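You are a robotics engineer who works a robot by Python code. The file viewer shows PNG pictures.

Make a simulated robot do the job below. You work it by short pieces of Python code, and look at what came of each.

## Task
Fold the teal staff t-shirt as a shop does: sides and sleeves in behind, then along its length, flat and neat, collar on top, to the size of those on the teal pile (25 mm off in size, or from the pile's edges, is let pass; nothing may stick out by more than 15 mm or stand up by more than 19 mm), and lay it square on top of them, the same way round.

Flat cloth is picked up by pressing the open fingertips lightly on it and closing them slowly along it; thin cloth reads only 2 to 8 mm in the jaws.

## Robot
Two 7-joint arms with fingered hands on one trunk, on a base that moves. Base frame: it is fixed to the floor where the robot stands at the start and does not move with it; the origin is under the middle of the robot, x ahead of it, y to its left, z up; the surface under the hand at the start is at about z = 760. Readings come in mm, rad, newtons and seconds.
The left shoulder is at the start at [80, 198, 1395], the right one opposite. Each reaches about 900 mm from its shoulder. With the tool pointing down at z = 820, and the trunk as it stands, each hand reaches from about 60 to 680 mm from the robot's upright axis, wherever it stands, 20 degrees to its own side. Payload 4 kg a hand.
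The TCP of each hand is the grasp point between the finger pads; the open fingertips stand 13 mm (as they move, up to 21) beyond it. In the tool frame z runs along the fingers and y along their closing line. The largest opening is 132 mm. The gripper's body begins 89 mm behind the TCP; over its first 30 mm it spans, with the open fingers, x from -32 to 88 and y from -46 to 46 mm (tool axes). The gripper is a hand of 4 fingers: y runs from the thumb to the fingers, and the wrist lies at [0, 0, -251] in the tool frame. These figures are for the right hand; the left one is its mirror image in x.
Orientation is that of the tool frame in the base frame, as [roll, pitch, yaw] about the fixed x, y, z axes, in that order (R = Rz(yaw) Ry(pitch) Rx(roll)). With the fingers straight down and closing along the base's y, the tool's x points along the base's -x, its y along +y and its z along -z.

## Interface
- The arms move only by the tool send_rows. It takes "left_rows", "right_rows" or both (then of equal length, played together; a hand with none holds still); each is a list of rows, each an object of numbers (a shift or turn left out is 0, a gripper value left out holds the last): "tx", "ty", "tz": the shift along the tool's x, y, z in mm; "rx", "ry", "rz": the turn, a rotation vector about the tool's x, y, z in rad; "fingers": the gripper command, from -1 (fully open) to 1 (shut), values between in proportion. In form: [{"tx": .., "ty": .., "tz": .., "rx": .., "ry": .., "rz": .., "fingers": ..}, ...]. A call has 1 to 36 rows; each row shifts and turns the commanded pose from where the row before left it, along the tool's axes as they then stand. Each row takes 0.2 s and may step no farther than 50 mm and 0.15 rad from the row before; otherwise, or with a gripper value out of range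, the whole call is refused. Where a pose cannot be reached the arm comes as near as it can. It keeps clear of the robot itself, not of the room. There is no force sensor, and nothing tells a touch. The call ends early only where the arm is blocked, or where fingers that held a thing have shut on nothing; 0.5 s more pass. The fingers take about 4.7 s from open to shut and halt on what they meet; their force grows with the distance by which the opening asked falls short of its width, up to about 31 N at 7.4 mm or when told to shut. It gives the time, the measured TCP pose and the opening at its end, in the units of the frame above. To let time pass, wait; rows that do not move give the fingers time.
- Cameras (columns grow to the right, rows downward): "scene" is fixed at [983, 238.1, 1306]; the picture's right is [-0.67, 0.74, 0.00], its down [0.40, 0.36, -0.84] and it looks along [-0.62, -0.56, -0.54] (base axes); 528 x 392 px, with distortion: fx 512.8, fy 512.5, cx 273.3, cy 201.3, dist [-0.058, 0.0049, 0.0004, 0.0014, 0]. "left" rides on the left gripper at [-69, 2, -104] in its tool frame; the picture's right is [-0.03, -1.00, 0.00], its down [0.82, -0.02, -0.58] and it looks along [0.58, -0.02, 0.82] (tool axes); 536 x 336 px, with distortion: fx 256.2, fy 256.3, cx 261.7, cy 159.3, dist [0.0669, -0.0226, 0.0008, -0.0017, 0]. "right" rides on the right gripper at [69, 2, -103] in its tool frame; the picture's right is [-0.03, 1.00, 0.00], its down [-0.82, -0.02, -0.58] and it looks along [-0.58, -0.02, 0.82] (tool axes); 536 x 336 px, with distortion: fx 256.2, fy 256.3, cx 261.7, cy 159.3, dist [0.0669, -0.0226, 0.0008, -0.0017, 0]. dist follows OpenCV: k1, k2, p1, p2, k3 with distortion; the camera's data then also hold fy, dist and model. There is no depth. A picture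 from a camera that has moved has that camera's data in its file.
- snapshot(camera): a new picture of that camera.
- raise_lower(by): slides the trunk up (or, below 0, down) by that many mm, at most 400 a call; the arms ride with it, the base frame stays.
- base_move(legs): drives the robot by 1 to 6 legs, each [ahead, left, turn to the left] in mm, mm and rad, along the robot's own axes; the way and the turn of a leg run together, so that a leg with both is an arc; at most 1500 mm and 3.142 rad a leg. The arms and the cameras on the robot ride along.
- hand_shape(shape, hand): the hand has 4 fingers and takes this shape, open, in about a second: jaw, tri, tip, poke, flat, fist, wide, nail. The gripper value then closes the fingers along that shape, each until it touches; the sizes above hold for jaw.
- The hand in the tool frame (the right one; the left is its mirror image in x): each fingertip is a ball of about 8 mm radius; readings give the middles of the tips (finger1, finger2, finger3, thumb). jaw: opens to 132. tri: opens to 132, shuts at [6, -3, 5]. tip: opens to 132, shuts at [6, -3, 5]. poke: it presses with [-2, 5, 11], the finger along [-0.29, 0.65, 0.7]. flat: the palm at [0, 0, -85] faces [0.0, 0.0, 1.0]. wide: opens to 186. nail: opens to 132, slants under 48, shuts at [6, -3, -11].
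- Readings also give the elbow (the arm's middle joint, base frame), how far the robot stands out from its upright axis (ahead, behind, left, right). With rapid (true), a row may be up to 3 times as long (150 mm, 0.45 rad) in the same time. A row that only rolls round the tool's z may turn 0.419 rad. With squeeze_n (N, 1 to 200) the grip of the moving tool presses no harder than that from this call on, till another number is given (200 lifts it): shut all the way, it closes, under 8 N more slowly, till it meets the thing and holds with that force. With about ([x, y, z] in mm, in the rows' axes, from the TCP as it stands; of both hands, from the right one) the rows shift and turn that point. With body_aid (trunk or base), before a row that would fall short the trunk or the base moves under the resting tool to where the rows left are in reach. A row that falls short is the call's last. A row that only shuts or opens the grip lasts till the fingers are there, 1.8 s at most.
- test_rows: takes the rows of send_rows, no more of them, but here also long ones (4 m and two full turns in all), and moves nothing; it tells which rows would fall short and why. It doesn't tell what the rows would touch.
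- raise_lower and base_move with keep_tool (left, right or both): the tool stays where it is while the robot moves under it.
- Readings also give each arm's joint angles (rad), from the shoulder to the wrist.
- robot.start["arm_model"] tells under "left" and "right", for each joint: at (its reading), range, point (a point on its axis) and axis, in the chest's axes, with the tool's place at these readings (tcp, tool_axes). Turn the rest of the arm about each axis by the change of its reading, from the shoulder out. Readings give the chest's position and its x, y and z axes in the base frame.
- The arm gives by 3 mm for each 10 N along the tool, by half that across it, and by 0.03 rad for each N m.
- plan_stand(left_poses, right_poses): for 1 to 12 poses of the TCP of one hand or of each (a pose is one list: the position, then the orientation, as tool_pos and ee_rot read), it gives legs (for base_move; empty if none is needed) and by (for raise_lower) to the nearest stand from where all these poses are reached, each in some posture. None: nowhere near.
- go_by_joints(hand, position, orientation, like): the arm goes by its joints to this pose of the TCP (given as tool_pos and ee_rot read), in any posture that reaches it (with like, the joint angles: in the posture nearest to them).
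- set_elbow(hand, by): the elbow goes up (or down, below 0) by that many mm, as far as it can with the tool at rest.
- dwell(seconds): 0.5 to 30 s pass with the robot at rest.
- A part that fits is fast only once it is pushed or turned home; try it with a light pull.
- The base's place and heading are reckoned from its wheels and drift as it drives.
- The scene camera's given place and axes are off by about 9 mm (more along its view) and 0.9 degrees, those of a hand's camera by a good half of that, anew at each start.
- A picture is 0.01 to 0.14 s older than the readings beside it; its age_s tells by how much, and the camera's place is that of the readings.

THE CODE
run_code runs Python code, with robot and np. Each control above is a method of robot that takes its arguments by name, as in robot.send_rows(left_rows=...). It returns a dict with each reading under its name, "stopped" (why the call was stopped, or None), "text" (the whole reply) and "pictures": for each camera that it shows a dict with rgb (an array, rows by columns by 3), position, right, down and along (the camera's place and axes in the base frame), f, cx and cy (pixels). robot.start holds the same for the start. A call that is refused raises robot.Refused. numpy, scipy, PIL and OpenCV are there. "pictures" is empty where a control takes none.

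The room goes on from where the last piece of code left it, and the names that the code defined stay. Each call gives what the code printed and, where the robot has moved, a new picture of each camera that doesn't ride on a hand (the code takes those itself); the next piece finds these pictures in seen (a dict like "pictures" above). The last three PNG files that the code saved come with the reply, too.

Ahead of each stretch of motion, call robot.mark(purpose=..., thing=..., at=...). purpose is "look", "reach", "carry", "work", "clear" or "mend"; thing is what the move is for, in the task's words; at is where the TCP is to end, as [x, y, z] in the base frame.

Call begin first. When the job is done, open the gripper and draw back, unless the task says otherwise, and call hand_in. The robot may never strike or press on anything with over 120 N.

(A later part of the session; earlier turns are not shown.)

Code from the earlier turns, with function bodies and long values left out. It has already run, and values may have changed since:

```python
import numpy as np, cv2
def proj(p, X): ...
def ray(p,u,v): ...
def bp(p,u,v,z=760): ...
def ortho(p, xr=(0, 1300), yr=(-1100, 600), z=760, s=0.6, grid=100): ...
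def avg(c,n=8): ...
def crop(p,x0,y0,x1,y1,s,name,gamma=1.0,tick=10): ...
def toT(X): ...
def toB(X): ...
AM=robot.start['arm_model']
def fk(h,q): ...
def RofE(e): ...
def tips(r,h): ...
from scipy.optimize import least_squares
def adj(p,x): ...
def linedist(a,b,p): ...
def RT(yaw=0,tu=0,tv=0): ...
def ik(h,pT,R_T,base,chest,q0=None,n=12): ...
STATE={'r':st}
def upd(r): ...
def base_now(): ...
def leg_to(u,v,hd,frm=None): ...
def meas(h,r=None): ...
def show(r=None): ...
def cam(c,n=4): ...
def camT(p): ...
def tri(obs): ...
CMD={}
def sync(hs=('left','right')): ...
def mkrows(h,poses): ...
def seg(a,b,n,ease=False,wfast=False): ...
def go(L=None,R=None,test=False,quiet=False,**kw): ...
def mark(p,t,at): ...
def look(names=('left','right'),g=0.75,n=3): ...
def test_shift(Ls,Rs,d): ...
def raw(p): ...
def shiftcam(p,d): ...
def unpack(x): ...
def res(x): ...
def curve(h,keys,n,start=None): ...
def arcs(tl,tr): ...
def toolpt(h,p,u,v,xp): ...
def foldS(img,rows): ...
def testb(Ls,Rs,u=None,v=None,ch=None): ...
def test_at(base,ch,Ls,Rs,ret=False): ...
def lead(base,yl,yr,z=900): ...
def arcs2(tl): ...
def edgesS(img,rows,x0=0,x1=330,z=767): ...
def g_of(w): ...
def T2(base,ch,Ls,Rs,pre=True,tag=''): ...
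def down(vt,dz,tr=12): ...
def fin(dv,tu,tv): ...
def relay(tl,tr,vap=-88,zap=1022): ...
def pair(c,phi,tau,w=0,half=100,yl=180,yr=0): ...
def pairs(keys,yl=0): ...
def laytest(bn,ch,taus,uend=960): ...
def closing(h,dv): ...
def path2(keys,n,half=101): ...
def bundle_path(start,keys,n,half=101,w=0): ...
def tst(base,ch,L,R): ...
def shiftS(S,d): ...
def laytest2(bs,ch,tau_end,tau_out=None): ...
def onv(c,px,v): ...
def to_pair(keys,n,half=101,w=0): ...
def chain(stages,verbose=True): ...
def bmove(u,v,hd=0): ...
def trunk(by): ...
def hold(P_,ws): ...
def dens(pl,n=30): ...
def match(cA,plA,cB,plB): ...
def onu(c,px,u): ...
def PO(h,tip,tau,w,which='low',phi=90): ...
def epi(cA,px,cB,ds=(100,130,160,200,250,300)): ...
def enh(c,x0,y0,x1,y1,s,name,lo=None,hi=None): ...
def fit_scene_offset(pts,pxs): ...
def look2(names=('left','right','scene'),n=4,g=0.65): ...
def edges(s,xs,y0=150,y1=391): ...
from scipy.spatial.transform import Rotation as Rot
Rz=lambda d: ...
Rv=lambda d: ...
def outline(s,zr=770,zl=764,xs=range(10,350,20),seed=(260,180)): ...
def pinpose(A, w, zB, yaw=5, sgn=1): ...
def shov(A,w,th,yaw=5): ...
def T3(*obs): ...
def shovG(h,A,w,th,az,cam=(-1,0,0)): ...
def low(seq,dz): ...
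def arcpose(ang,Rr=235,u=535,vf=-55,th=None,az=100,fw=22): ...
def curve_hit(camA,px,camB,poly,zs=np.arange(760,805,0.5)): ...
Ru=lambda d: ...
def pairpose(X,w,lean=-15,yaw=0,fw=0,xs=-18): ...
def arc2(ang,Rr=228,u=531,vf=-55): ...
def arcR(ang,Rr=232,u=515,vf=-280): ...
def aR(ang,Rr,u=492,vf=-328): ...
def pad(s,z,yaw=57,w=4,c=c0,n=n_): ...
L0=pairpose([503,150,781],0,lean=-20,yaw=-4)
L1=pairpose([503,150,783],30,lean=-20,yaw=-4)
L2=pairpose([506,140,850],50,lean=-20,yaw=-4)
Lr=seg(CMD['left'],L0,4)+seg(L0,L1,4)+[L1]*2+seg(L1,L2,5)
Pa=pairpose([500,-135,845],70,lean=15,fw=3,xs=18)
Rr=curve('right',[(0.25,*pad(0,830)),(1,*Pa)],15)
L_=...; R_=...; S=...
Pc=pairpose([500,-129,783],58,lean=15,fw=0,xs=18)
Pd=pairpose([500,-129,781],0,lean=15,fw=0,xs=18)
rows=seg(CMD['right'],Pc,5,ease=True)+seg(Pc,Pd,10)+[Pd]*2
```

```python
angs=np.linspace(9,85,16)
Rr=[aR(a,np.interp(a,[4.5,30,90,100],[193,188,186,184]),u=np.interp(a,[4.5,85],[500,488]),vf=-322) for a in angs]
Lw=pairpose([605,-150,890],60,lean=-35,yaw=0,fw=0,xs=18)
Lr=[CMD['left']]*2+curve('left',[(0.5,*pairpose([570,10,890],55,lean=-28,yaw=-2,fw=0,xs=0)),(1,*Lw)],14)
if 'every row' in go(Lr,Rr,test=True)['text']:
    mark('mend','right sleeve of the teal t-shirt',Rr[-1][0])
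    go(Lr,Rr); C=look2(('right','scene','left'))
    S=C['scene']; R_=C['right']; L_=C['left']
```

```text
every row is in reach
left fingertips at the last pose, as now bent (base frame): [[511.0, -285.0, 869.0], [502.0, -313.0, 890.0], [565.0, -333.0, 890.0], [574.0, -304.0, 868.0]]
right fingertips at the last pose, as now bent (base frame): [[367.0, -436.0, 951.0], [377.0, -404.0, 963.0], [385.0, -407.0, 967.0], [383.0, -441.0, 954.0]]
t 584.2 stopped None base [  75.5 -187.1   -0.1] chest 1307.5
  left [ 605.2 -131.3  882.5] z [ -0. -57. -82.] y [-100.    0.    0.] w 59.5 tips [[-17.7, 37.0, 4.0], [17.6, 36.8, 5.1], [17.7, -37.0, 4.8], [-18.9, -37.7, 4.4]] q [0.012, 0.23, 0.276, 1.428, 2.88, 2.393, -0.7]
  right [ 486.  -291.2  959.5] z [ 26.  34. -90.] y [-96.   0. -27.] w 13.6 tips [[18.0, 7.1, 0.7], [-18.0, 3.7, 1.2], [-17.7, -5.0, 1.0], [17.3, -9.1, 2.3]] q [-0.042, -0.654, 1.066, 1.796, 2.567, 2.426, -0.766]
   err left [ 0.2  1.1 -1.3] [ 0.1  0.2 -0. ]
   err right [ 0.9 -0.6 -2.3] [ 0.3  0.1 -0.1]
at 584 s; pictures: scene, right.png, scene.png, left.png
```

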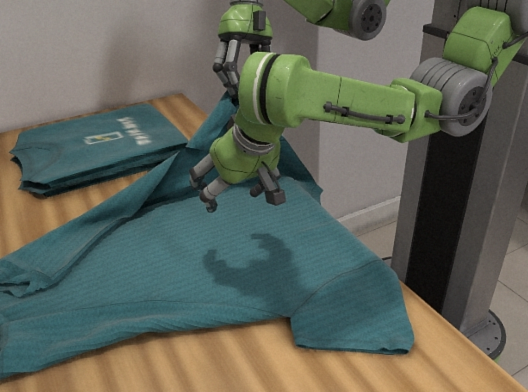

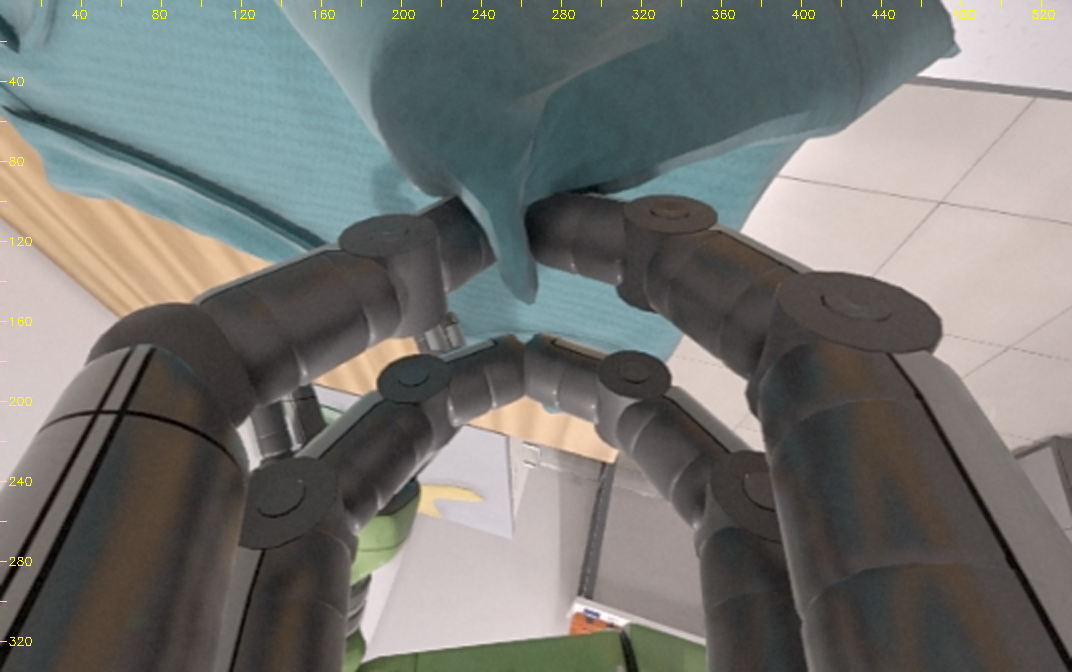

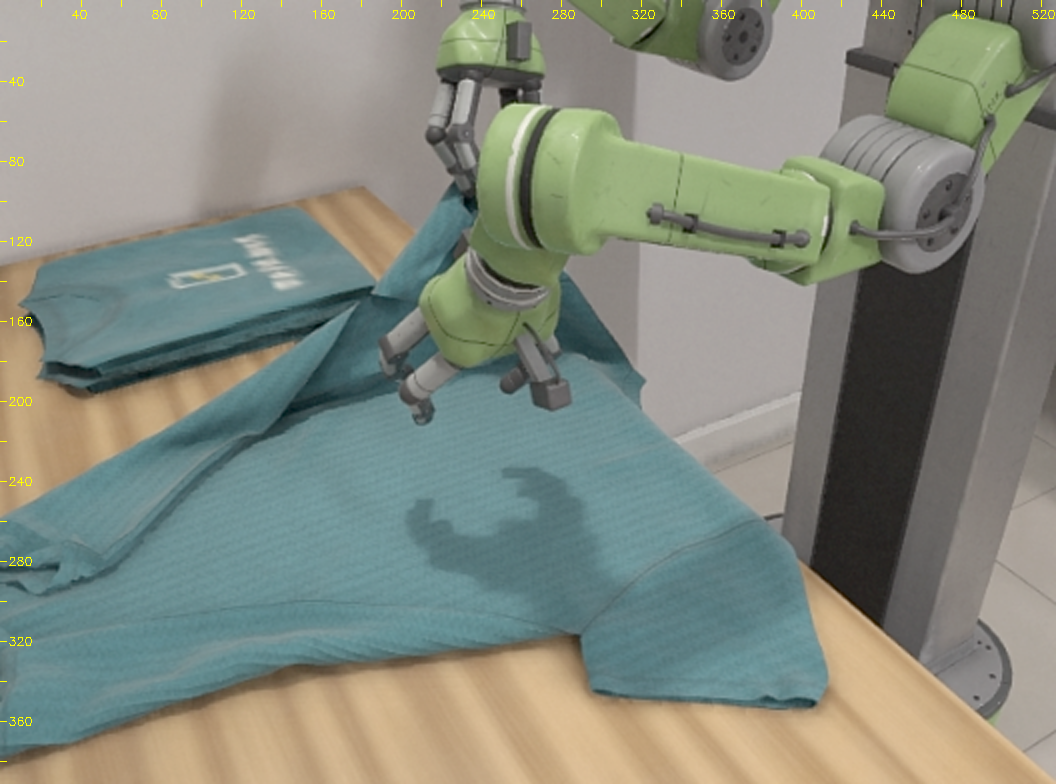

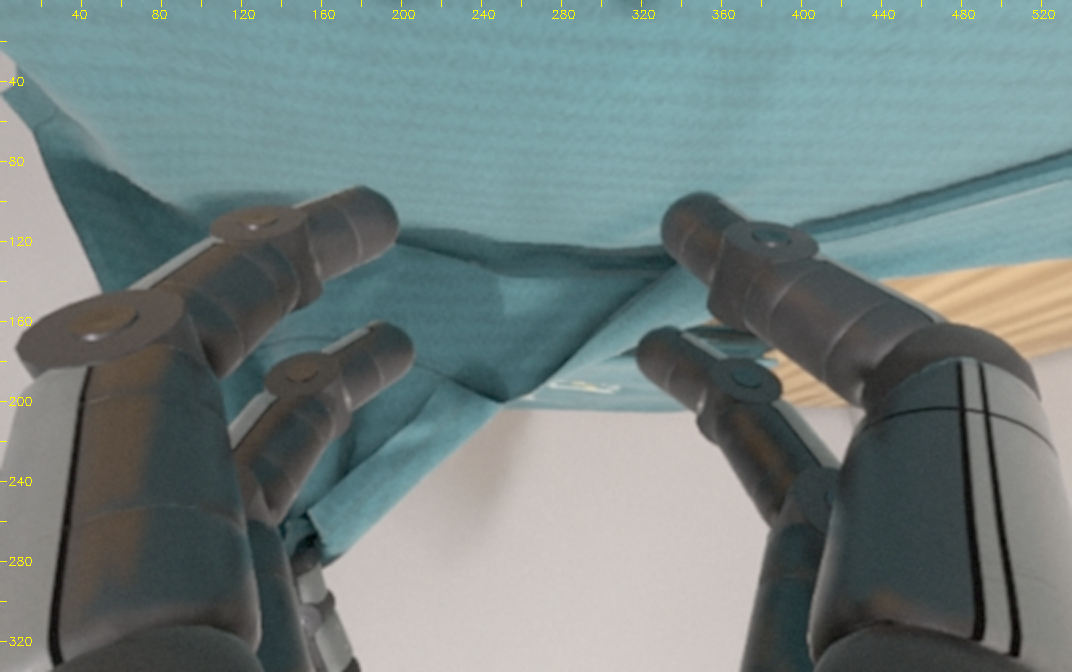

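```python
enh(S,150,70,270,190,8,'a.png'); enh(L_,130,150,290,290,7,'c.png'); enh(R_,120,0,280,120,7,'b.png')
print('corner',tri([(S,(208,149)),(L_,(219,196))]))
print('armpit',tri([(S,(185,146)),(L_,(252,200))]))
```

```text
corner (array([ 561.3, -303.5,  866.5]), [3.6, 3.6])
armpit (array([ 595.4, -336.9,  865.3]), [1.2, 1.2])
at 584 s; pictures: a.png, c.png, b.png
```

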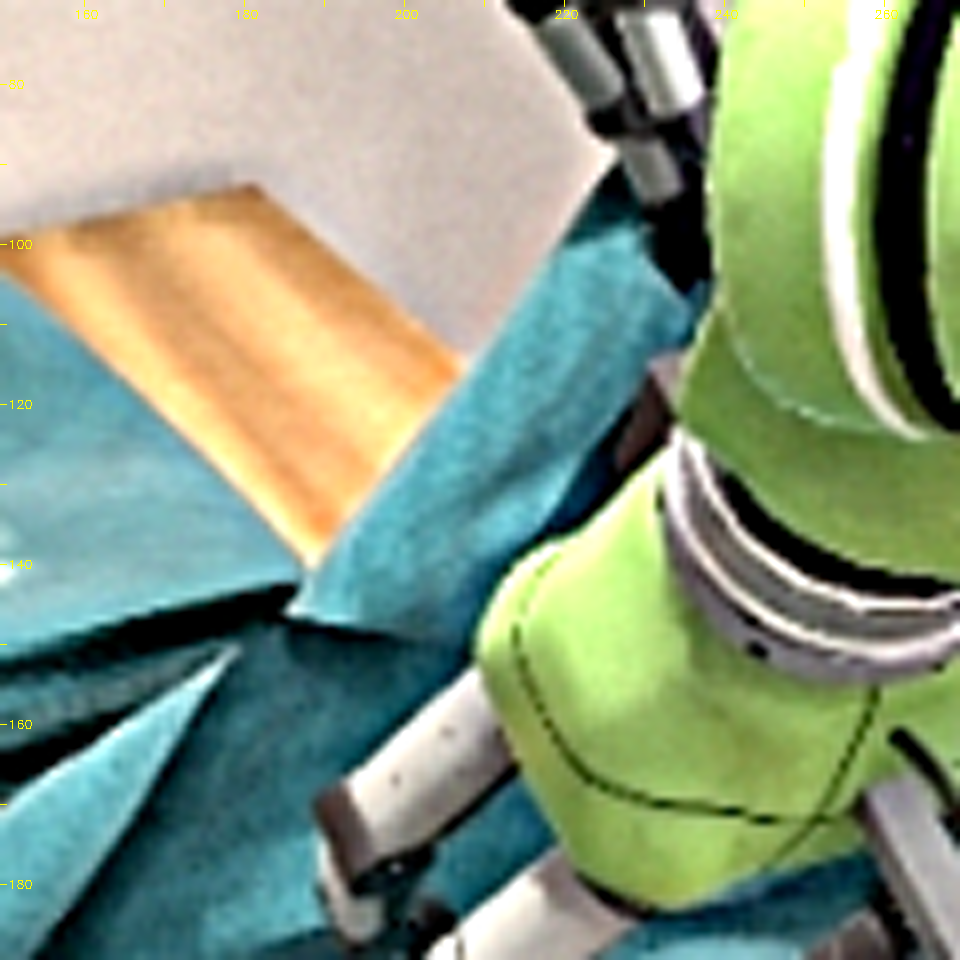

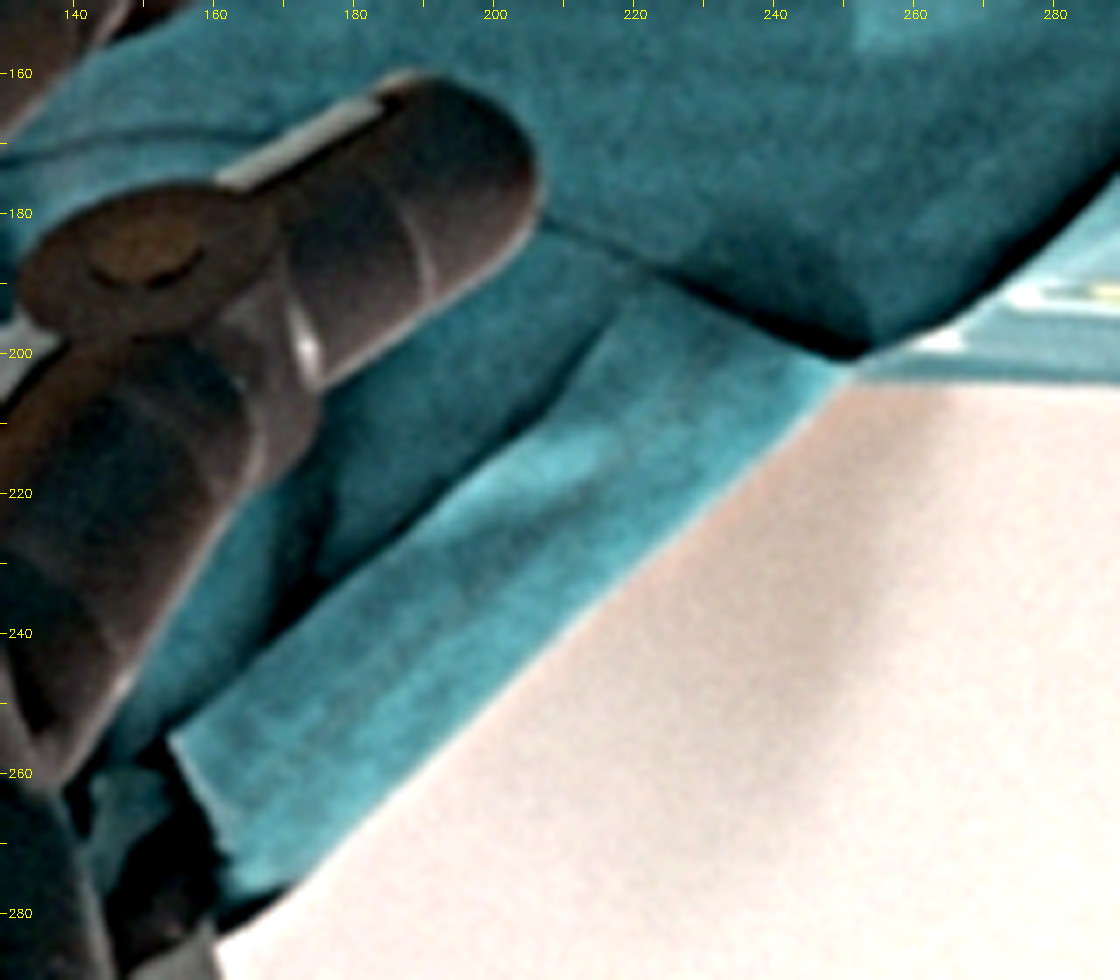

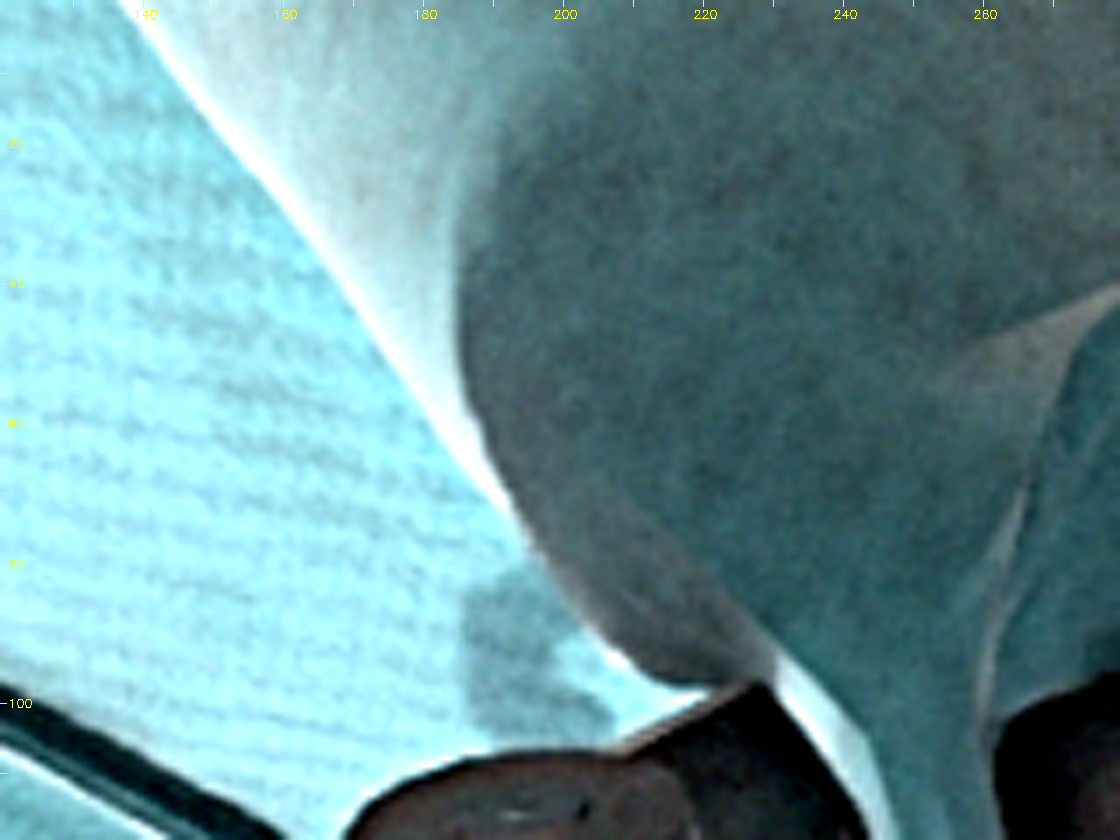

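```python
def unit(a): a=np.array(a,float); return a/np.linalg.norm(a)
def fpose(X,f,y,w,xs=18):
    f=unit(f); y=np.array(y,float); y=unit(y-(y@f)*f); Rm=np.column_stack([np.cross(y,f),y,f])
    return (np.array(X,float)-Rm@np.array([xs,0,5.]),Rm,w)
print('cuff top',tri([(S,(234,107)),(L_,(154,255))]))
f0=unit([0.52,-0.78,-0.35]); n0=unit([.6,.6,.53]); P0=np.array([563,-314,879.])
G=fpose(P0-42*f0,f0,-n0,32)
Lr=seg(CMD['left'],G,9,ease=True)
# whole later path test
Lend=fpose([610,-192,782],[-0.05,-0.7,-0.7],[0,.7,-.7],0)
go(Lr+seg(G,fpose(P0,f0,-n0,32),3)+seg(fpose(P0,f0,-n0,32),Lend,14),None,test=True)
print(G[0],G[1])
```

```text
cuff top (array([ 497.3, -315.3,  929.4]), [4.3, 4.3])
left hand would fall short: row 1, 2, 3, 4, 5, 6, 7, 8, 9, 10, 11, 12, 21, 22, 23, 24, 25, 26 (row 1: joint 5 at its end (1 is at the shoulder); short by 9.0 mm and 0.052 rad; another posture of the arm reaches the last pose; with body_aid the robot looks for a place from which the rows are in reach)
left fingertips at the last pose, as now bent (base frame): [[567.0, -351.0, 754.0], [533.0, -339.0, 756.0], [518.0, -389.0, 808.0], [553.0, -402.0, 807.0]]
[ 542.5 -268.1  880.5] [[-0.2 -0.8  0.5]
 [-0.5 -0.4 -0.8]
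 [ 0.8 -0.4 -0.3]]
at 584 s; pictures: scene
```

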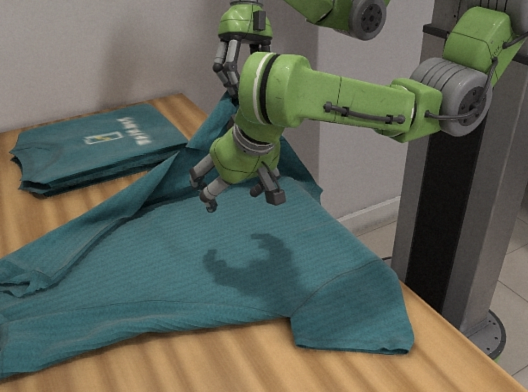

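```python
import types
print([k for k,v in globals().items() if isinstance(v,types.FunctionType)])
am=robot.start['arm_model']
print(am['left'])
r=STATE['r']; print({k:v for k,v in r.items() if k not in('text','pictures')})
```

```text
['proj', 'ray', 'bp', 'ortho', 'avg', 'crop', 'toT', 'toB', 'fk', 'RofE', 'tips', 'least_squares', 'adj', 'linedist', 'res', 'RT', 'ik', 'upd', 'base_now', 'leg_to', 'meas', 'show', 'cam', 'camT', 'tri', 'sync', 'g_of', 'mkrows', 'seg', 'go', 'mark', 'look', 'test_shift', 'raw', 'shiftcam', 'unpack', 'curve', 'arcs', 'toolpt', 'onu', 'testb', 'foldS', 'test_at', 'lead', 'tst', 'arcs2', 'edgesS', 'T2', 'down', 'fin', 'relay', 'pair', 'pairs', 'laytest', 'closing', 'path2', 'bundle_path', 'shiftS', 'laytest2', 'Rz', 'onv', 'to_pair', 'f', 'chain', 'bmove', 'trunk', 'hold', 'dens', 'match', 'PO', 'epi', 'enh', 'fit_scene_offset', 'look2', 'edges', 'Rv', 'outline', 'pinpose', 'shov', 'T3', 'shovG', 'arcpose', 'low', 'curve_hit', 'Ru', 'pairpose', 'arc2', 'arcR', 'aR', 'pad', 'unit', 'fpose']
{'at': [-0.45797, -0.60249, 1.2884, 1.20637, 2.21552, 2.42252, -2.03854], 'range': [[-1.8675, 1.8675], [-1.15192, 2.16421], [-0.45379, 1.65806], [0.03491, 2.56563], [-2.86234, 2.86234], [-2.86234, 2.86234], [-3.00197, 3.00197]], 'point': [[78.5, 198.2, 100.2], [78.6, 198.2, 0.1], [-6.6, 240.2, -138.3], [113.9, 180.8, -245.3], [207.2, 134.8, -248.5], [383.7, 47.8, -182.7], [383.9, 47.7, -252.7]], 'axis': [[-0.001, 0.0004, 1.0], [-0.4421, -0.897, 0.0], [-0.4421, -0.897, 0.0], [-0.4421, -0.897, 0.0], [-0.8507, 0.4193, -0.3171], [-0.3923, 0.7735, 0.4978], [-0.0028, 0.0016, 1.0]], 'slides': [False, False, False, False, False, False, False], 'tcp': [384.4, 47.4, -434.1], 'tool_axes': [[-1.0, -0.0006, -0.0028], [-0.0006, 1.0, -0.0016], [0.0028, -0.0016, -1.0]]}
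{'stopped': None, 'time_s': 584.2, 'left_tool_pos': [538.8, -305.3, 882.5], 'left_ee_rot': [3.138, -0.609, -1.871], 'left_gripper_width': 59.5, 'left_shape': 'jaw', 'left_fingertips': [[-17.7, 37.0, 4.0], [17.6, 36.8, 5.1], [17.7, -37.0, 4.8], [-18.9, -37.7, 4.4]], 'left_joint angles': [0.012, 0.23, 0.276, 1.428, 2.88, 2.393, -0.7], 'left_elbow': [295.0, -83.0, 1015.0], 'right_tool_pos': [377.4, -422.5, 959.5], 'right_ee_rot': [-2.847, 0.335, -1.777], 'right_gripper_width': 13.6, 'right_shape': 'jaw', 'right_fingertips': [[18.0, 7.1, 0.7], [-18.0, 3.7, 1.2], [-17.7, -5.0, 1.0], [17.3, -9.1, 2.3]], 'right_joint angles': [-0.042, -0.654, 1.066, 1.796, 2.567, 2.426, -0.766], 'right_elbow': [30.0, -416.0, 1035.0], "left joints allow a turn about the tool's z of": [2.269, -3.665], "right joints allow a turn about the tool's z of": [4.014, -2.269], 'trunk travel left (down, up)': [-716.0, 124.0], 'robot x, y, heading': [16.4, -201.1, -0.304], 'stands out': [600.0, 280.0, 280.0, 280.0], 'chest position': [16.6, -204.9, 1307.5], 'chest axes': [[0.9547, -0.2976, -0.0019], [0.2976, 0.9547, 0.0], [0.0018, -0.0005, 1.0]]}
at 584 s; pictures: none, as the robot has not moved
```

```python
def iks(h,P,base,chest,q0,n=20,marg=0.05):
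    c=Rot.from_euler('z',-np.radians(base[2])).as_matrix()
    p=c@(np.array(P[0],float)-[base[0],base[1],chest]); Rm=c@P[1]
    lo,hi=np.array(AM[h]['range']).T; rng=np.random.default_rng(1); out=[]
    for k in range(n):
        q=np.array(q0) if k==0 else rng.uniform(lo,hi)
        def f(q):
            a,b,_=fk(h,q); return np.r_[a-p,200*Rot.from_matrix(b@Rm.T).as_rotvec(),0.3*(q-q0)]
        s=least_squares(f,np.clip(q,lo+marg+.01,hi-marg-.01),bounds=(lo+marg,hi-marg),max_nfev=60)
        e=np.linalg.norm(s.fun[:6]); el=c.T@fk(h,s.x)[2][3]+[base[0],base[1],chest]
        if not any(np.linalg.norm(s.x-o[1])<0.3 for o in out): out.append((e,s.x,el))
    return sorted(out,key=lambda o:(o[0]>1.5,np.linalg.norm(o[1]-q0) if o[0]<1.5 else o[0]))
q0=np.array(STATE['r']['left_joint angles']); b=base_now(); ch=1307.5
np.set_printoptions(precision=2,suppress=True)
for nm,P in [('grasp',fpose(P0,f0,-n0,32)),('end',Lend)]:
    for o in iks('left',P,b,ch,q0)[:4]: print(nm,round(o[0],1),o[1],np.round(o[2]))
np.set_printoptions(precision=1,suppress=True)
```

```text
grasp 0.0 [-0.39 -0.24  0.23  1.62  1.15 -0.82 -2.87] [151.  12. 976.]
grasp 0.0 [-0.39 -0.77  1.61  0.34  1.67 -0.64  2.66] [ 185.   -2. 1102.]
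grasp 0.0 [-0.39 -0.77  1.61  0.34 -1.8   0.64 -0.81] [ 185.   -2. 1102.]
grasp 0.0 [-0.39 -0.44  0.65  1.33 -2.33  0.77 -0.24] [153.  12. 999.]
end 0.0 [-0.04  0.29  0.82  0.08  1.29 -1.59  1.81] [ 369.    1. 1106.]
end 0.0 [-0.04  0.39  0.21  0.85  1.36 -1.82  2.09] [ 342.    2. 1034.]
end 0.0 [-0.04  0.28  0.79  0.16 -2.81  1.61 -2.26] [ 365.    1. 1098.]
end 79.6 [-0.16  0.59 -0.21  1.35  2.81  2.24 -2.19] [ 342.  -19. 1026.]
at 584 s; pictures: none, as the robot has not moved
```

```python
np.set_printoptions(precision=2,suppress=True)
def rotu(x,deg): return Rot.from_euler('x',np.radians(deg)).apply(x)
for d in (20,30,40):
    f_=rotu(f0,d); n_=rotu(n0,d); Pp=rotu(P0-[0,-322,766],d)+[0,-322,766]
    o=iks('left',fpose(Pp,f_,-n_,32),b,ch,q0,n=1)[0]; print(d,Pp,f_,n_,round(o[0],1),o[1],np.round(o[2]))
    o=iks('left',fpose(Pp-80*f_,f_,-n_,32),b,ch,q0,n=1)[0]; print('   pre',round(o[0],1),o[1],np.round(o[2]))
for th in (20,30,35,40):
  for fw in (0,0.2,0.4):
    s,c=np.sin(np.radians(th)),np.cos(np.radians(th))
    o=iks('left',fpose([610,-192,782],[fw,-s,-c],[0,c,-s],0),b,ch,q0,n=1)[0]; print(th,fw,round(o[0],1),o[1],np.round(o[2]))
np.set_printoptions(precision=1,suppress=True)
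```

```text
20 [ 563.   -353.13  874.92] [ 0.52 -0.61 -0.6 ] [0.6  0.38 0.7 ] 27.8 [-0.72  0.12 -0.21  1.97  2.81  1.17  0.44] [185. -16. 970.]
   pre 23.7 [-0.66 -0.02 -0.21  2.29  2.81  1.4   0.29] [150.  14. 968.]
30 [ 563.   -371.57  867.86] [ 0.52 -0.5  -0.69] [0.6  0.25 0.76] 2.1 [-0.71  0.2  -0.21  1.91  2.81  1.29  0.28] [205. -33. 975.]
   pre 0.0 [-0.69 -0.14  0.22  2.    2.75  1.51  0.19] [174.  -5. 977.]
40 [ 563.   -388.51  857.71] [ 0.52 -0.37 -0.77] [0.6  0.12 0.79] 0.0 [-0.8   0.11  0.16  1.61  2.61  1.42  0.27] [224. -60. 989.]
   pre 0.0 [-0.82 -0.02  0.25  1.88  2.49  1.72  0.15] [202. -41. 985.]
20 0 3.5 [-0.24  0.56 -0.21  1.36  2.81  1.98 -1.95] [ 330.  -33. 1020.]
20 0.2 6.6 [-0.28  0.41 -0.21  1.59  2.81  1.82 -1.8 ] [284. -27. 996.]
20 0.4 8.1 [-0.33  0.28 -0.21  1.74  2.81  1.61 -1.64] [242. -19. 981.]
30 0 35.1 [-0.22  0.55 -0.21  1.4   2.81  2.06 -2.  ] [ 328.  -28. 1018.]
30 0.2 39.0 [-0.27  0.41 -0.21  1.62  2.81  1.88 -1.81] [284. -25. 996.]
30 0.4 39.7 [-0.33  0.27 -0.21  1.77  2.81  1.63 -1.59] [240. -18. 980.]
35 0 50.8 [-0.2   0.55 -0.21  1.41  2.81  2.1  -2.04] [ 329.  -26. 1018.]
35 0.2 55.2 [-0.26  0.41 -0.21  1.63  2.81  1.91 -1.81] [285. -24. 996.]
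35 0.4 55.4 [-0.33  0.26 -0.21  1.79  2.81  1.63 -1.55] [238. -18. 980.]
40 0 66.3 [-0.19  0.55 -0.21  1.41  2.81  2.15 -2.08] [ 330.  -23. 1019.]
40 0.2 71.5 [-0.25  0.41 -0.21  1.64  2.81  1.95 -1.82] [286. -23. 996.]
40 0.4 71.2 [-0.33  0.25 -0.21  1.8   2.81  1.63 -1.51] [235. -17. 979.]
at 584 s; pictures: none, as the robot has not moved
```

```python
def chainpts(h,q,base,chest):
    c=Rot.from_euler('z',np.radians(base[2])).as_matrix(); o=np.array([base[0],base[1],chest])
    p,Rm,J=fk(h,q); J=[c@j+o for j in J]; p=c@p+o; Rm=c@Rm
    sg=1 if h=='right' else -1; S_=[]
    def line(a,b,r,n=6): 
        for t in np.linspace(0,1,n): S_.append((a*(1-t)+b*t,r))
    line(J[2],J[3],55); line(J[3],J[4],50); line(J[4],J[5],45); line(J[5],J[6],55,3); line(J[6],p-Rm[:,2]*125,46,3)
    return S_,p,Rm,J
def handpts(h,p,Rm,w):
    sg=1 if h=='right' else -1; S_=[]
    yk=np.interp(w,[0,68,132],[48,58,72])
    for x in (-18,18):
        for s in (-1,1):
            for (y,z) in [(w/2+8,5),((w/2+8+yk)/2+3,-18),(yk,-48),(yk*0.5+18,-75),(34,-95)]: S_.append((p+Rm@[x,s*y,z],11))
    S_+= [(p+Rm@[0,0,-115],46),(p+Rm@[sg*69,0,-108],20),(p+Rm@[sg*55,0,-135],18),(p+Rm@[-sg*40,0,-130],15)]
    return S_
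def clear2(qL,qR,wL,wR,base,chest):
    A,p,Rm,_=chainpts('left',qL,base,chest); A+=handpts('left',p,Rm,wL)
    B,p,Rm,_=chainpts('right',qR,base,chest); B+=handpts('right',p,Rm,wR)
    PA=np.array([a[0] for a in A]); PB=np.array([a[0] for a in B]); D=np.linalg.norm(PA[:,None]-PB[None],axis=2)-np.array([a[1] for a in A])[:,None]-np.array([a[1] for a in B])[None]
    i,j=np.unravel_index(D.argmin(),D.shape); return round(D.min()),i,j
def track(Ls,Rs,base=None,chest=None,verbose=True):
    base=base or base_now(); chest=chest or STATE['r']['chest position'][2]
    qL=np.array(STATE['r']['left_joint angles']); qR=np.array(STATE['r']['right_joint angles']); out=[]
    for a,b_ in zip(Ls,Rs):
        eL,qL,_=iks('left',a,base,chest,qL,n=1,marg=0.0)[0]; eR,qR,_=iks('right',b_,base,chest,qR,n=1,marg=0.0)[0]
        out.append((round(eL,1),round(eR,1),round(qL[4],2),round(qR[4],2),clear2(qL,qR,a[2],b_[2],base,chest)))
    if verbose:
        for o in out: print([float(x) for x in o[:4]],[int(x) for x in o[4]])
    return out
print([np.round(j) for j in chainpts('left',q0,b,ch)[3]])
for lean,fw in [(15,0),(25,10),(30,15),(35,20)]:
    for fL in ([0,-.25,-.96],[-.15,-.25,-.96]):
        print(lean,fw,fL,end=' '); track([fpose([610,-192,782],fL,[0,.97,-.25],20)],[pairpose([504,-120,781],20,lean=lean,fw=fw,xs=18)])
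```

```text
[array([ 154.,   11., 1408.]), array([ 154.,   11., 1308.]), array([ 193.,   11., 1144.]), array([ 306.,   12., 1015.]), array([ 410.,   13., 1016.]), array([ 604.,   15., 1090.]), array([ 604.,  -25., 1033.])]
15 0 [0, -0.25, -0.96] [0.0, 0.0, 2.74, 2.72] [-31, 14, 19]
15 0 [-0.15, -0.25, -0.96] [0.0, 0.0, 2.74, 2.72] [-21, 13, 19]
25 10 [0, -0.25, -0.96] [0.0, 3.4, 2.74, 2.86] [11, 14, 20]
25 10 [-0.15, -0.25, -0.96] [0.0, 3.4, 2.74, 2.86] [20, 11, 19]
30 15 [0, -0.25, -0.96] [0.0, 20.0, 2.74, 2.86] [13, 13, 20]
30 15 [-0.15, -0.25, -0.96] [0.0, 20.0, 2.74, 2.86] [20, 11, 20]
35 20 [0, -0.25, -0.96] [0.0, 36.2, 2.74, 2.86] [16, 11, 20]
35 20 [-0.15, -0.25, -0.96] [0.0, 36.2, 2.74, 2.86] [23, 11, 20]
at 584 s; pictures: none, as the robot has not moved
```

```python
def aR2(ang,Rr,u,lean,fw,vf=-322):
    a=np.radians(ang); return pairpose([u,vf+Rr*np.cos(a),766+Rr*np.sin(a)],0,lean=lean,yaw=0,fw=fw,xs=18)
Rr=[aR2(a,186,488,np.interp(a,[85,120],[19.7,32]),16) for a in np.linspace(88,120,12)]
f1=unit([0.40,-0.48,-0.78]); n1=unit([0.6,0.2,0.77]); P1_=np.array([563,-375,858.])
G=fpose(P1_-85*f1+[10,15,-15],f1,-n1,34)
Lr=seg(CMD['left'],G,12,ease=True)
track(Lr[::3]+[Lr[-1],fpose(P1_,f1,-n1,34)],Rr[::3]+[Rr[-1]]*2)
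ok='every row' in go(Lr,Rr,test=True)['text']
```

```text
[1.1, 0.0, 2.86, 2.58] [137, 40, 24]
[5.4, 0.0, 2.86, 2.65] [121, 40, 24]
[4.1, 0.0, 2.86, 2.69] [94, 40, 24]
[0.0, 0.0, 2.83, 2.72] [72, 40, 24]
[0.0, 0.0, 2.78, 2.73] [65, 39, 24]
[0.0, 0.0, 2.85, 2.73] [31, 44, 24]
left hand would fall short: row 2, 3, 4, 5, 7 (row 2: joint 5 at its end (1 is at the shoulder); short by 5.0 mm and 0.017 rad; another posture of the arm reaches the last pose; with body_aid the robot looks for a place from which the rows are in reach)
left fingertips at the last pose, as now bent (base frame): [[407.0, -427.0, 877.0], [389.0, -455.0, 892.0], [451.0, -476.0, 926.0], [470.0, -448.0, 911.0]]
right fingertips at the last pose, as now bent (base frame): [[335.0, -541.0, 925.0], [341.0, -512.0, 945.0], [350.0, -514.0, 947.0], [350.0, -546.0, 929.0]]
at 584 s; pictures: scene
```

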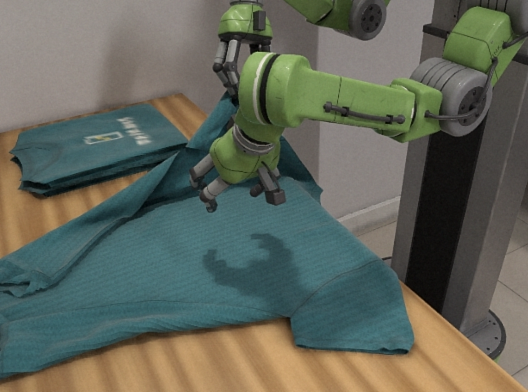

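```python
f1=unit([0.38,-0.42,-0.82]); P1_=np.array([563,-375,858.])
G=fpose(P1_-80*f1+[14,22,-18],f1,-n1,34)
Lr=curve('left',[(0.3,*pairpose([595,-195,895],52,lean=-28,yaw=0,fw=6,xs=18)),(1,*G)],12)
if 'every row' in go(Lr,Rr,test=True)['text']:
    mark('mend','lower cuff corner of the right sleeve',G[0])
    go(Lr,Rr); C=look2(('right','scene','left'))
    S=C['scene']; R_=C['right']; L_=C['left']
```

```text
every row is in reach
left fingertips at the last pose, as now bent (base frame): [[411.0, -428.0, 877.0], [396.0, -457.0, 890.0], [460.0, -478.0, 921.0], [477.0, -448.0, 908.0]]
right fingertips at the last pose, as now bent (base frame): [[335.0, -541.0, 925.0], [341.0, -512.0, 945.0], [350.0, -514.0, 947.0], [350.0, -546.0, 929.0]]
t 587.9 stopped None base [  75.5 -187.1   -0.1] chest 1307.5
  left [ 548.3 -300.4  903.3] z [ 38. -42. -83.] y [-91.   1. -42.] w 32.6 tips [[-17.6, 23.6, 5.2], [18.1, 25.8, 5.6], [17.8, -25.1, 5.0], [-18.9, -25.1, 6.0]] q [-0.593, -0.014, 0.288, 1.827, 2.702, 1.834, -0.054]
  right [ 484.8 -403.2  937.5] z [ 23.  53. -81.] y [-96.   0. -27.] w 13.6 tips [[18.0, 7.1, 0.7], [-18.0, 3.7, 1.2], [-17.7, -5.0, 1.0], [17.3, -9.1, 2.3]] q [0.499, -0.611, 1.127, 1.508, 2.74, 2.623, -1.365]
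   err left [0.4 0.4 0.2] [0.  0.3 0.1]
   err right [ 0.6 -0.8 -2.8] [ 0.1  0.2 -0.2]
at 589 s; pictures: scene, right.png, scene.png, left.png
```

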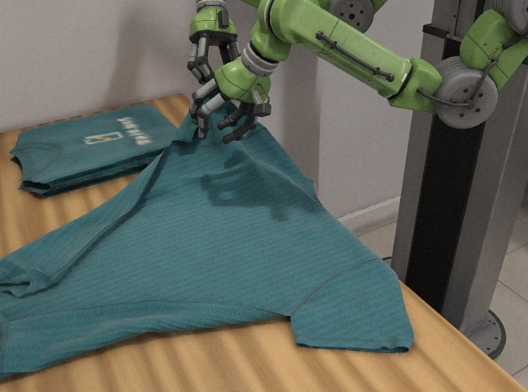

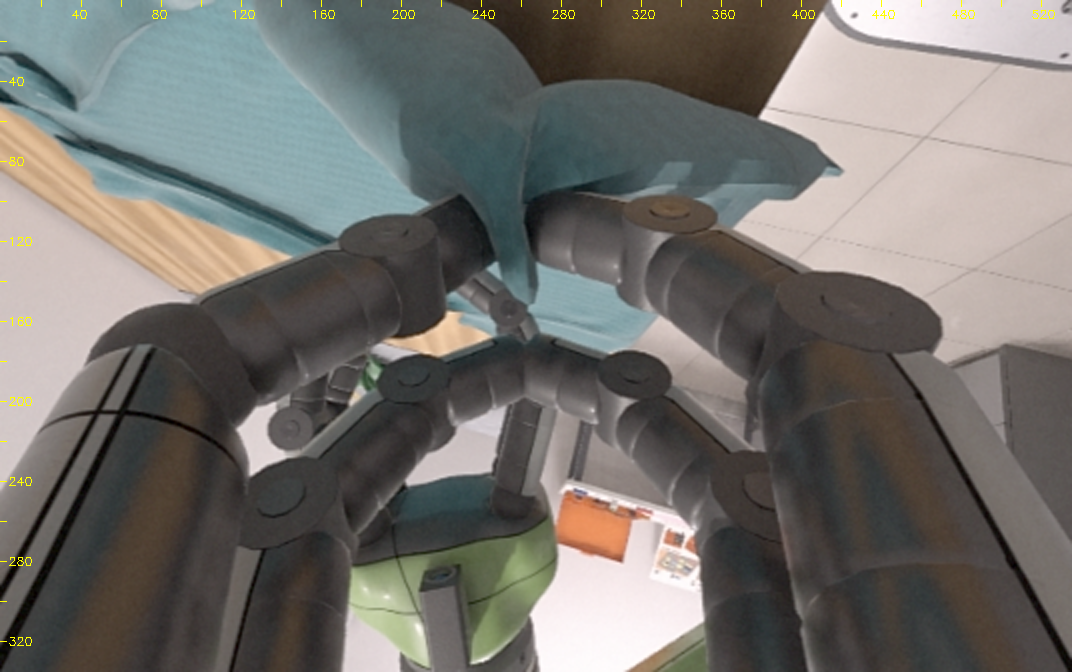

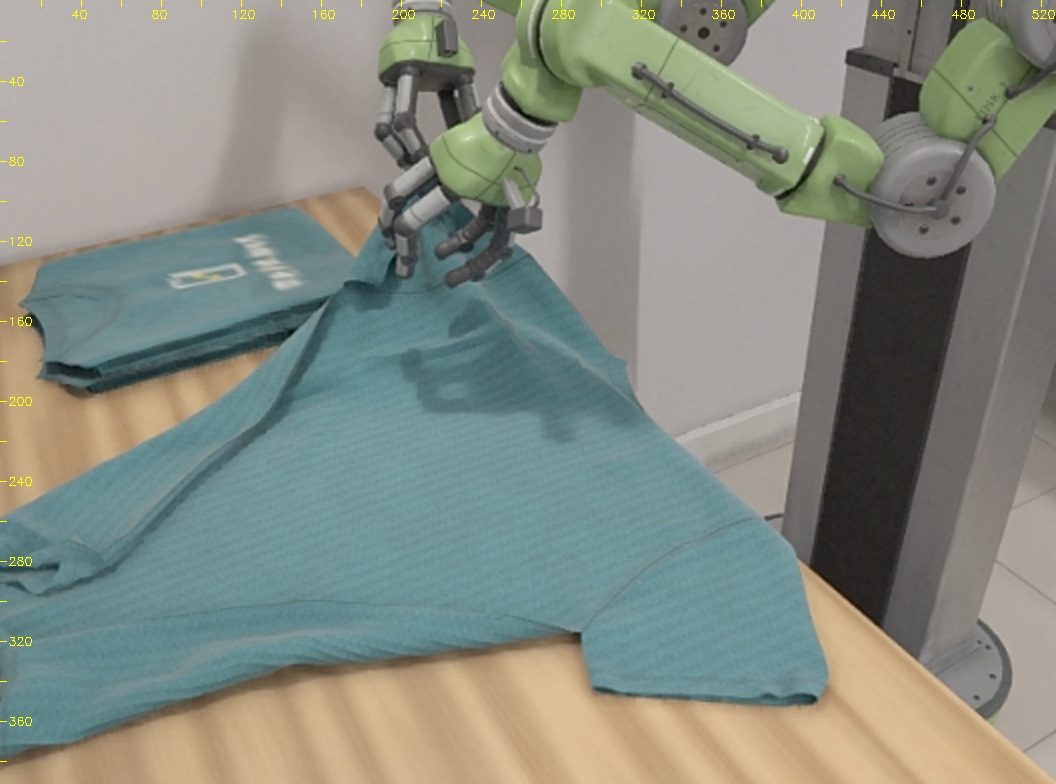

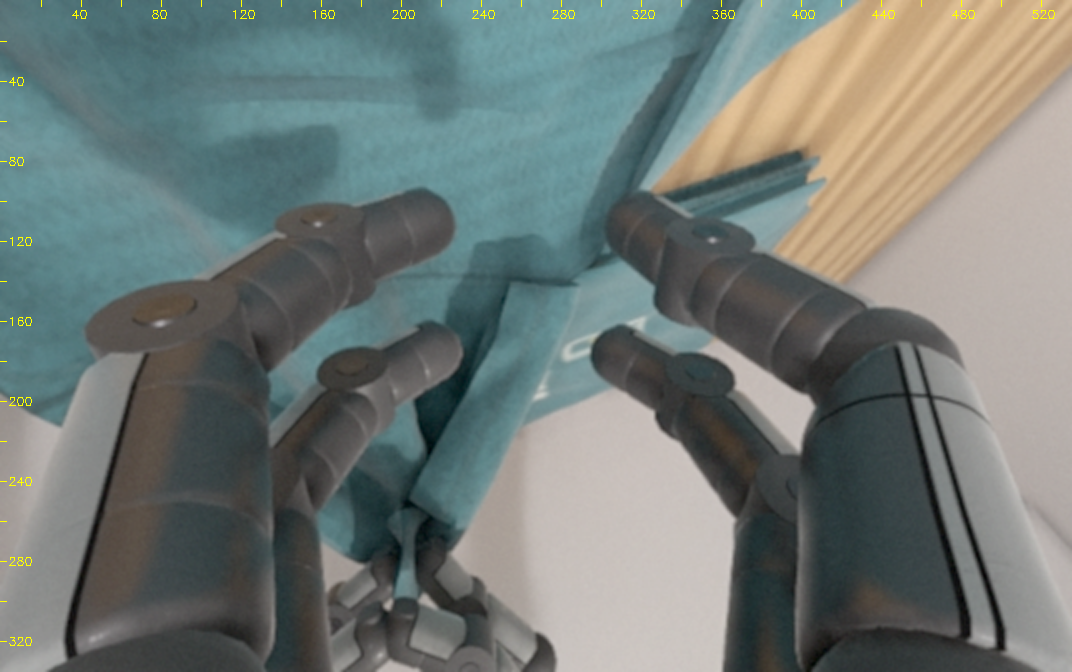

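```python
enh(S,150,80,270,180,9,'a.png'); enh(L_,180,110,320,280,6,'c.png')
A_=tri([(S,(190,145)),(L_,(254,141))]); print('corner',A_)
print('armpit',tri([(S,(171,142)),(L_,(287,142))]))
print('seam',[curve_hit(L_,p,S,[(175,146),(190,146),(205,145),(220,143)],np.arange(800,880,.5)) for p in [(235,137),(210,137)]])
c_=CMD['left']; print('tool', c_[1].T@(A_[0]-c_[0]))
```

```text
corner (array([ 568.4, -389.5,  837.8]), [1.5, 1.5])
armpit (array([ 601.2, -404.4,  844.6]), [0.4, 0.4])
seam [(array([ 552.6, -380.8,  834.5]), np.float64(1.9)), (array([ 531.1, -357.3,  843. ]), np.float64(0.4))]
tool [51.9  8.5 98.9]
at 589 s; pictures: a.png, c.png
```

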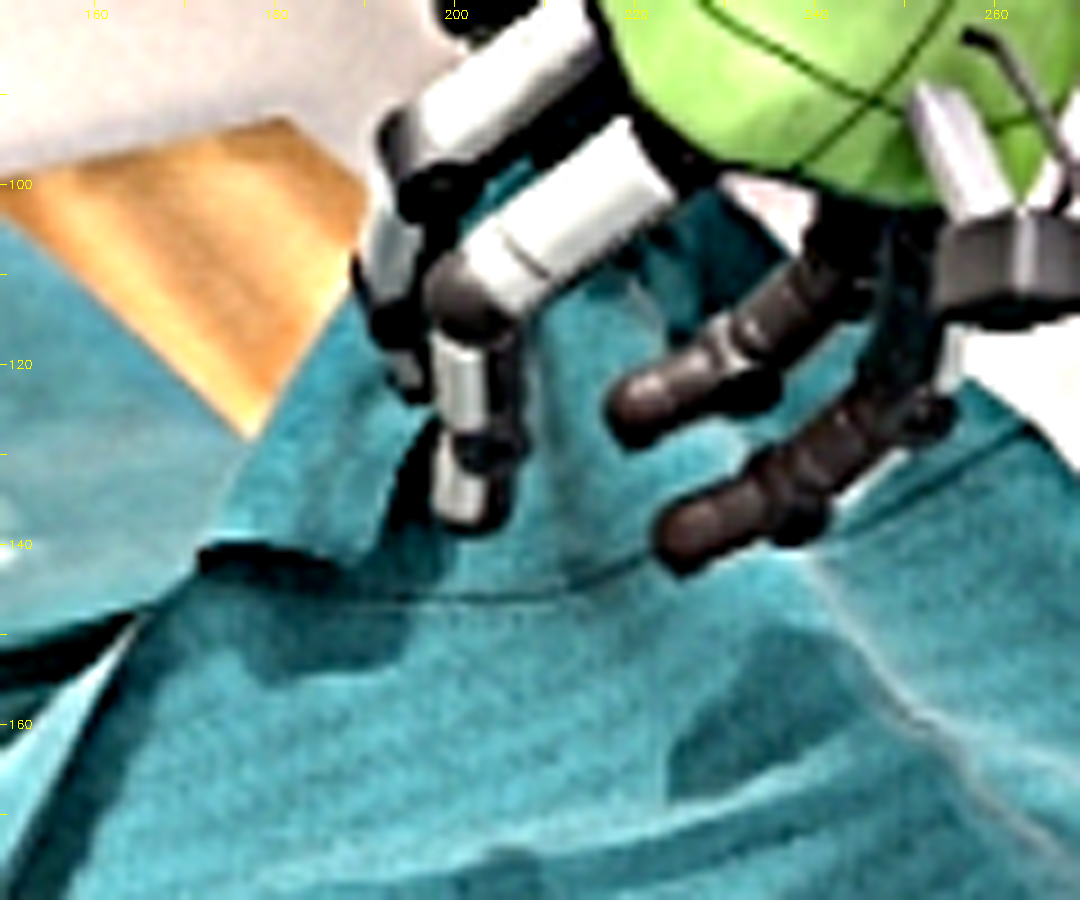

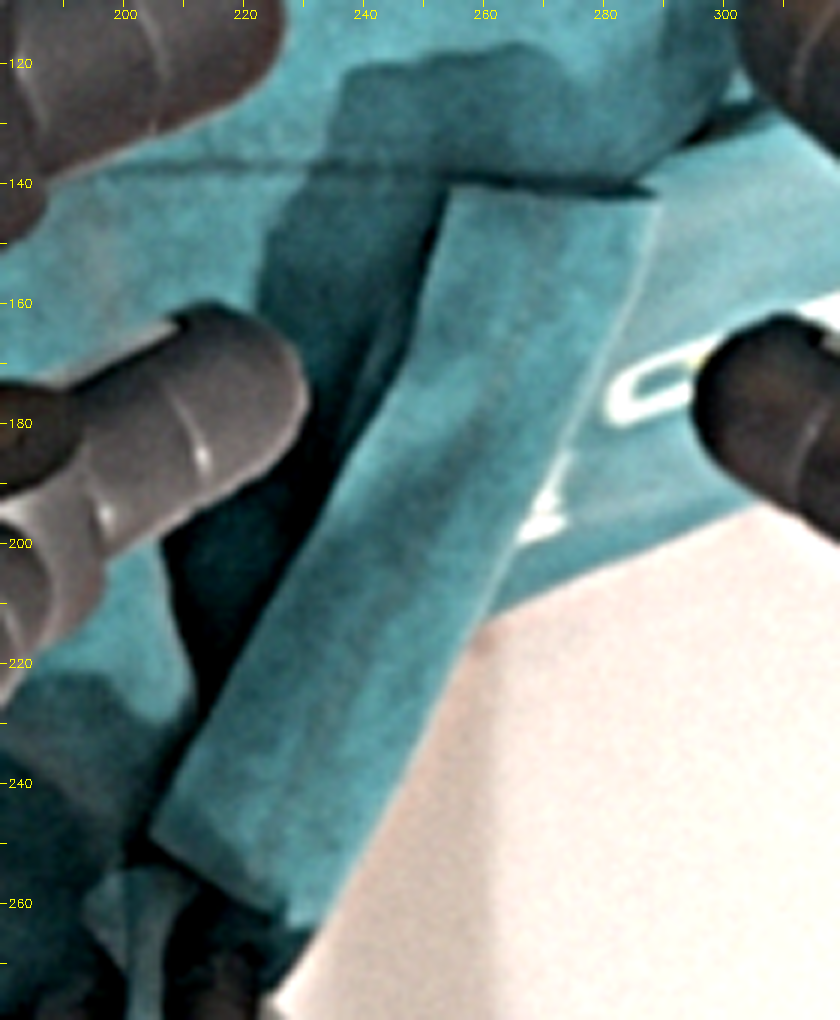

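```python
sh=[tri([(S,(194,153)),(L_,(237,120))]),tri([(S,(180,156)),(L_,(266,117))]),tri([(S,(198,141)),(L_,(223,155))]),tri([(S,(237,142)),(L_,(110,128))])]
for s_ in sh: print(s_)
print('top',tri([(S,(214,106)),(L_,(204,249))]))
pj=lambda c,X: np.round(proj(c,np.array(X,float)))
print('right pinch in L',pj(L_,[488,-415,927]))
enh(R_,100,0,280,120,6,'b.png')
```

```text
(array([ 562.2, -384.2,  817.4]), [1.9, 1.9])
(array([ 590.6, -391.4,  817.1]), [0.2, 0.2])
(array([ 540.2, -416.5,  826.1]), [0.3, 0.3])
(array([ 487.8, -318.3,  850.2]), [9.6, 9.6])
top (array([ 498.8, -412.4,  900.8]), [4.8, 4.8])
right pinch in L [202. 282.]
at 589 s; pictures: b.png
```

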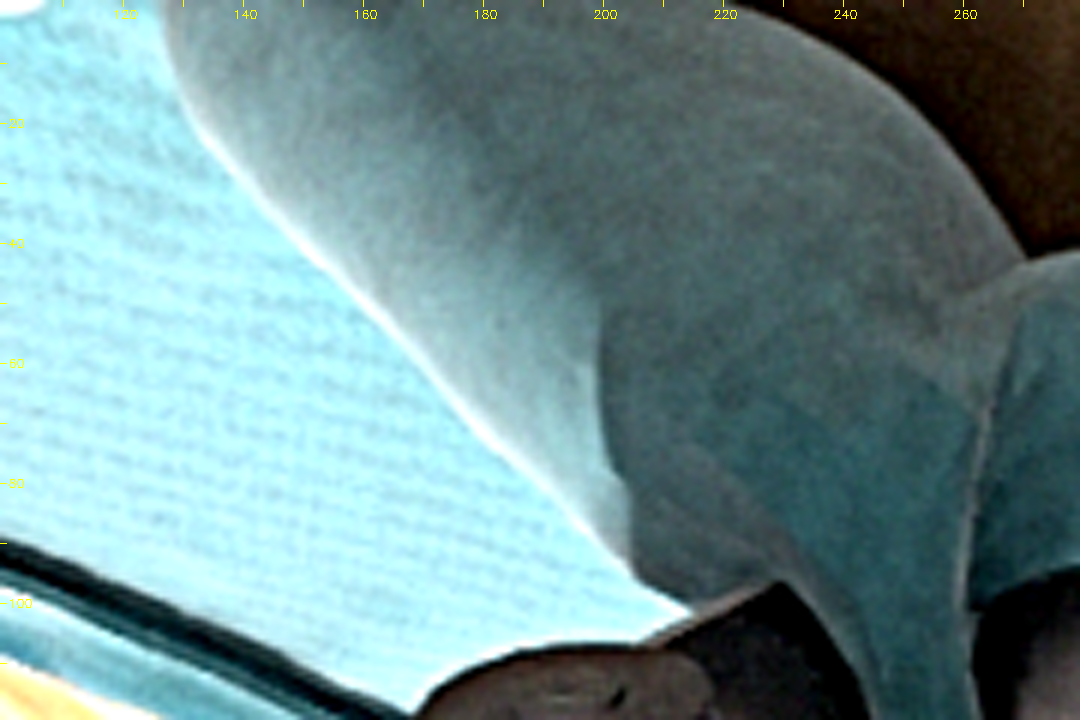

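```python
m_=unit([0.72,-0.52,0.45]); f1=unit([0.38,-0.42,-0.82]); m_=unit(m_-(m_@f1)*f1)
def byinner(B,w): return fpose(np.array(B)+m_*(w/2+8),f1,-m_,w)
B0=np.array([544.5,-393.0,836.]); 
Ga=byinner(B0-38*f1+[0,6,0],46); Gb=byinner(B0,46)
Lr=curve('left',[(0.6,*Ga),(1,*Gb)],10)
track([Lr[3],Lr[6],Lr[9],byinner([563,-405,848],16),byinner([576,-391,855],0)],[CMD['right']]*5)
if 'every row' in go(Lr,None,test=True)['text']:
    mark('mend','lower cuff corner of the right sleeve',Gb[0])
    go(Lr,None); C=look2(('right','scene','left'))
    S=C['scene']; R_=C['right']; L_=C['left']; enh(S,150,80,270,180,9,'a.png')
```

```text
[0.0, 0.0, 2.69, 2.73] [36, 44, 24]
[0.0, 0.0, 2.71, 2.73] [13, 44, 24]
[0.0, 0.0, 2.75, 2.73] [1, 44, 24]
[0.0, 0.0, 2.76, 2.73] [-2, 47, 25]
[0.0, 0.0, 2.77, 2.73] [17, 47, 25]
every row is in reach
left fingertips at the last pose, as now bent (base frame): [[437.0, -521.0, 835.0], [407.0, -541.0, 839.0], [432.0, -573.0, 866.0], [463.0, -553.0, 862.0]]
t 590.9 stopped None base [  75.5 -187.1   -0.1] chest 1307.5
  left [ 575.3 -391.8  854.2] z [ 38. -42. -83.] y [-69.  47. -55.] w 43.2 tips [[-18.4, 30.1, 5.7], [18.2, 30.5, 6.7], [18.2, -29.3, 7.1], [-18.6, -31.2, 5.9]] q [-0.733, 0.222, 0.178, 1.484, 2.752, 1.532, -0.36]
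  right [ 485.  -403.4  937.3] z [ 23.  53. -81.] y [-96.   0. -27.] w 13.6 tips [[18.0, 7.1, 0.7], [-18.0, 3.7, 1.2], [-17.7, -5.0, 1.0], [17.3, -9.1, 2.3]] q [0.499, -0.611, 1.127, 1.508, 2.742, 2.623, -1.365]
   err left [ 0.4 -0.2 -1.3] [0.2 0.4 0.1]
   err right [ 0.8 -1.  -3. ] [ 0.1  0.2 -0.2]
at 591 s; pictures: scene, scene.png, left.png, a.png
```

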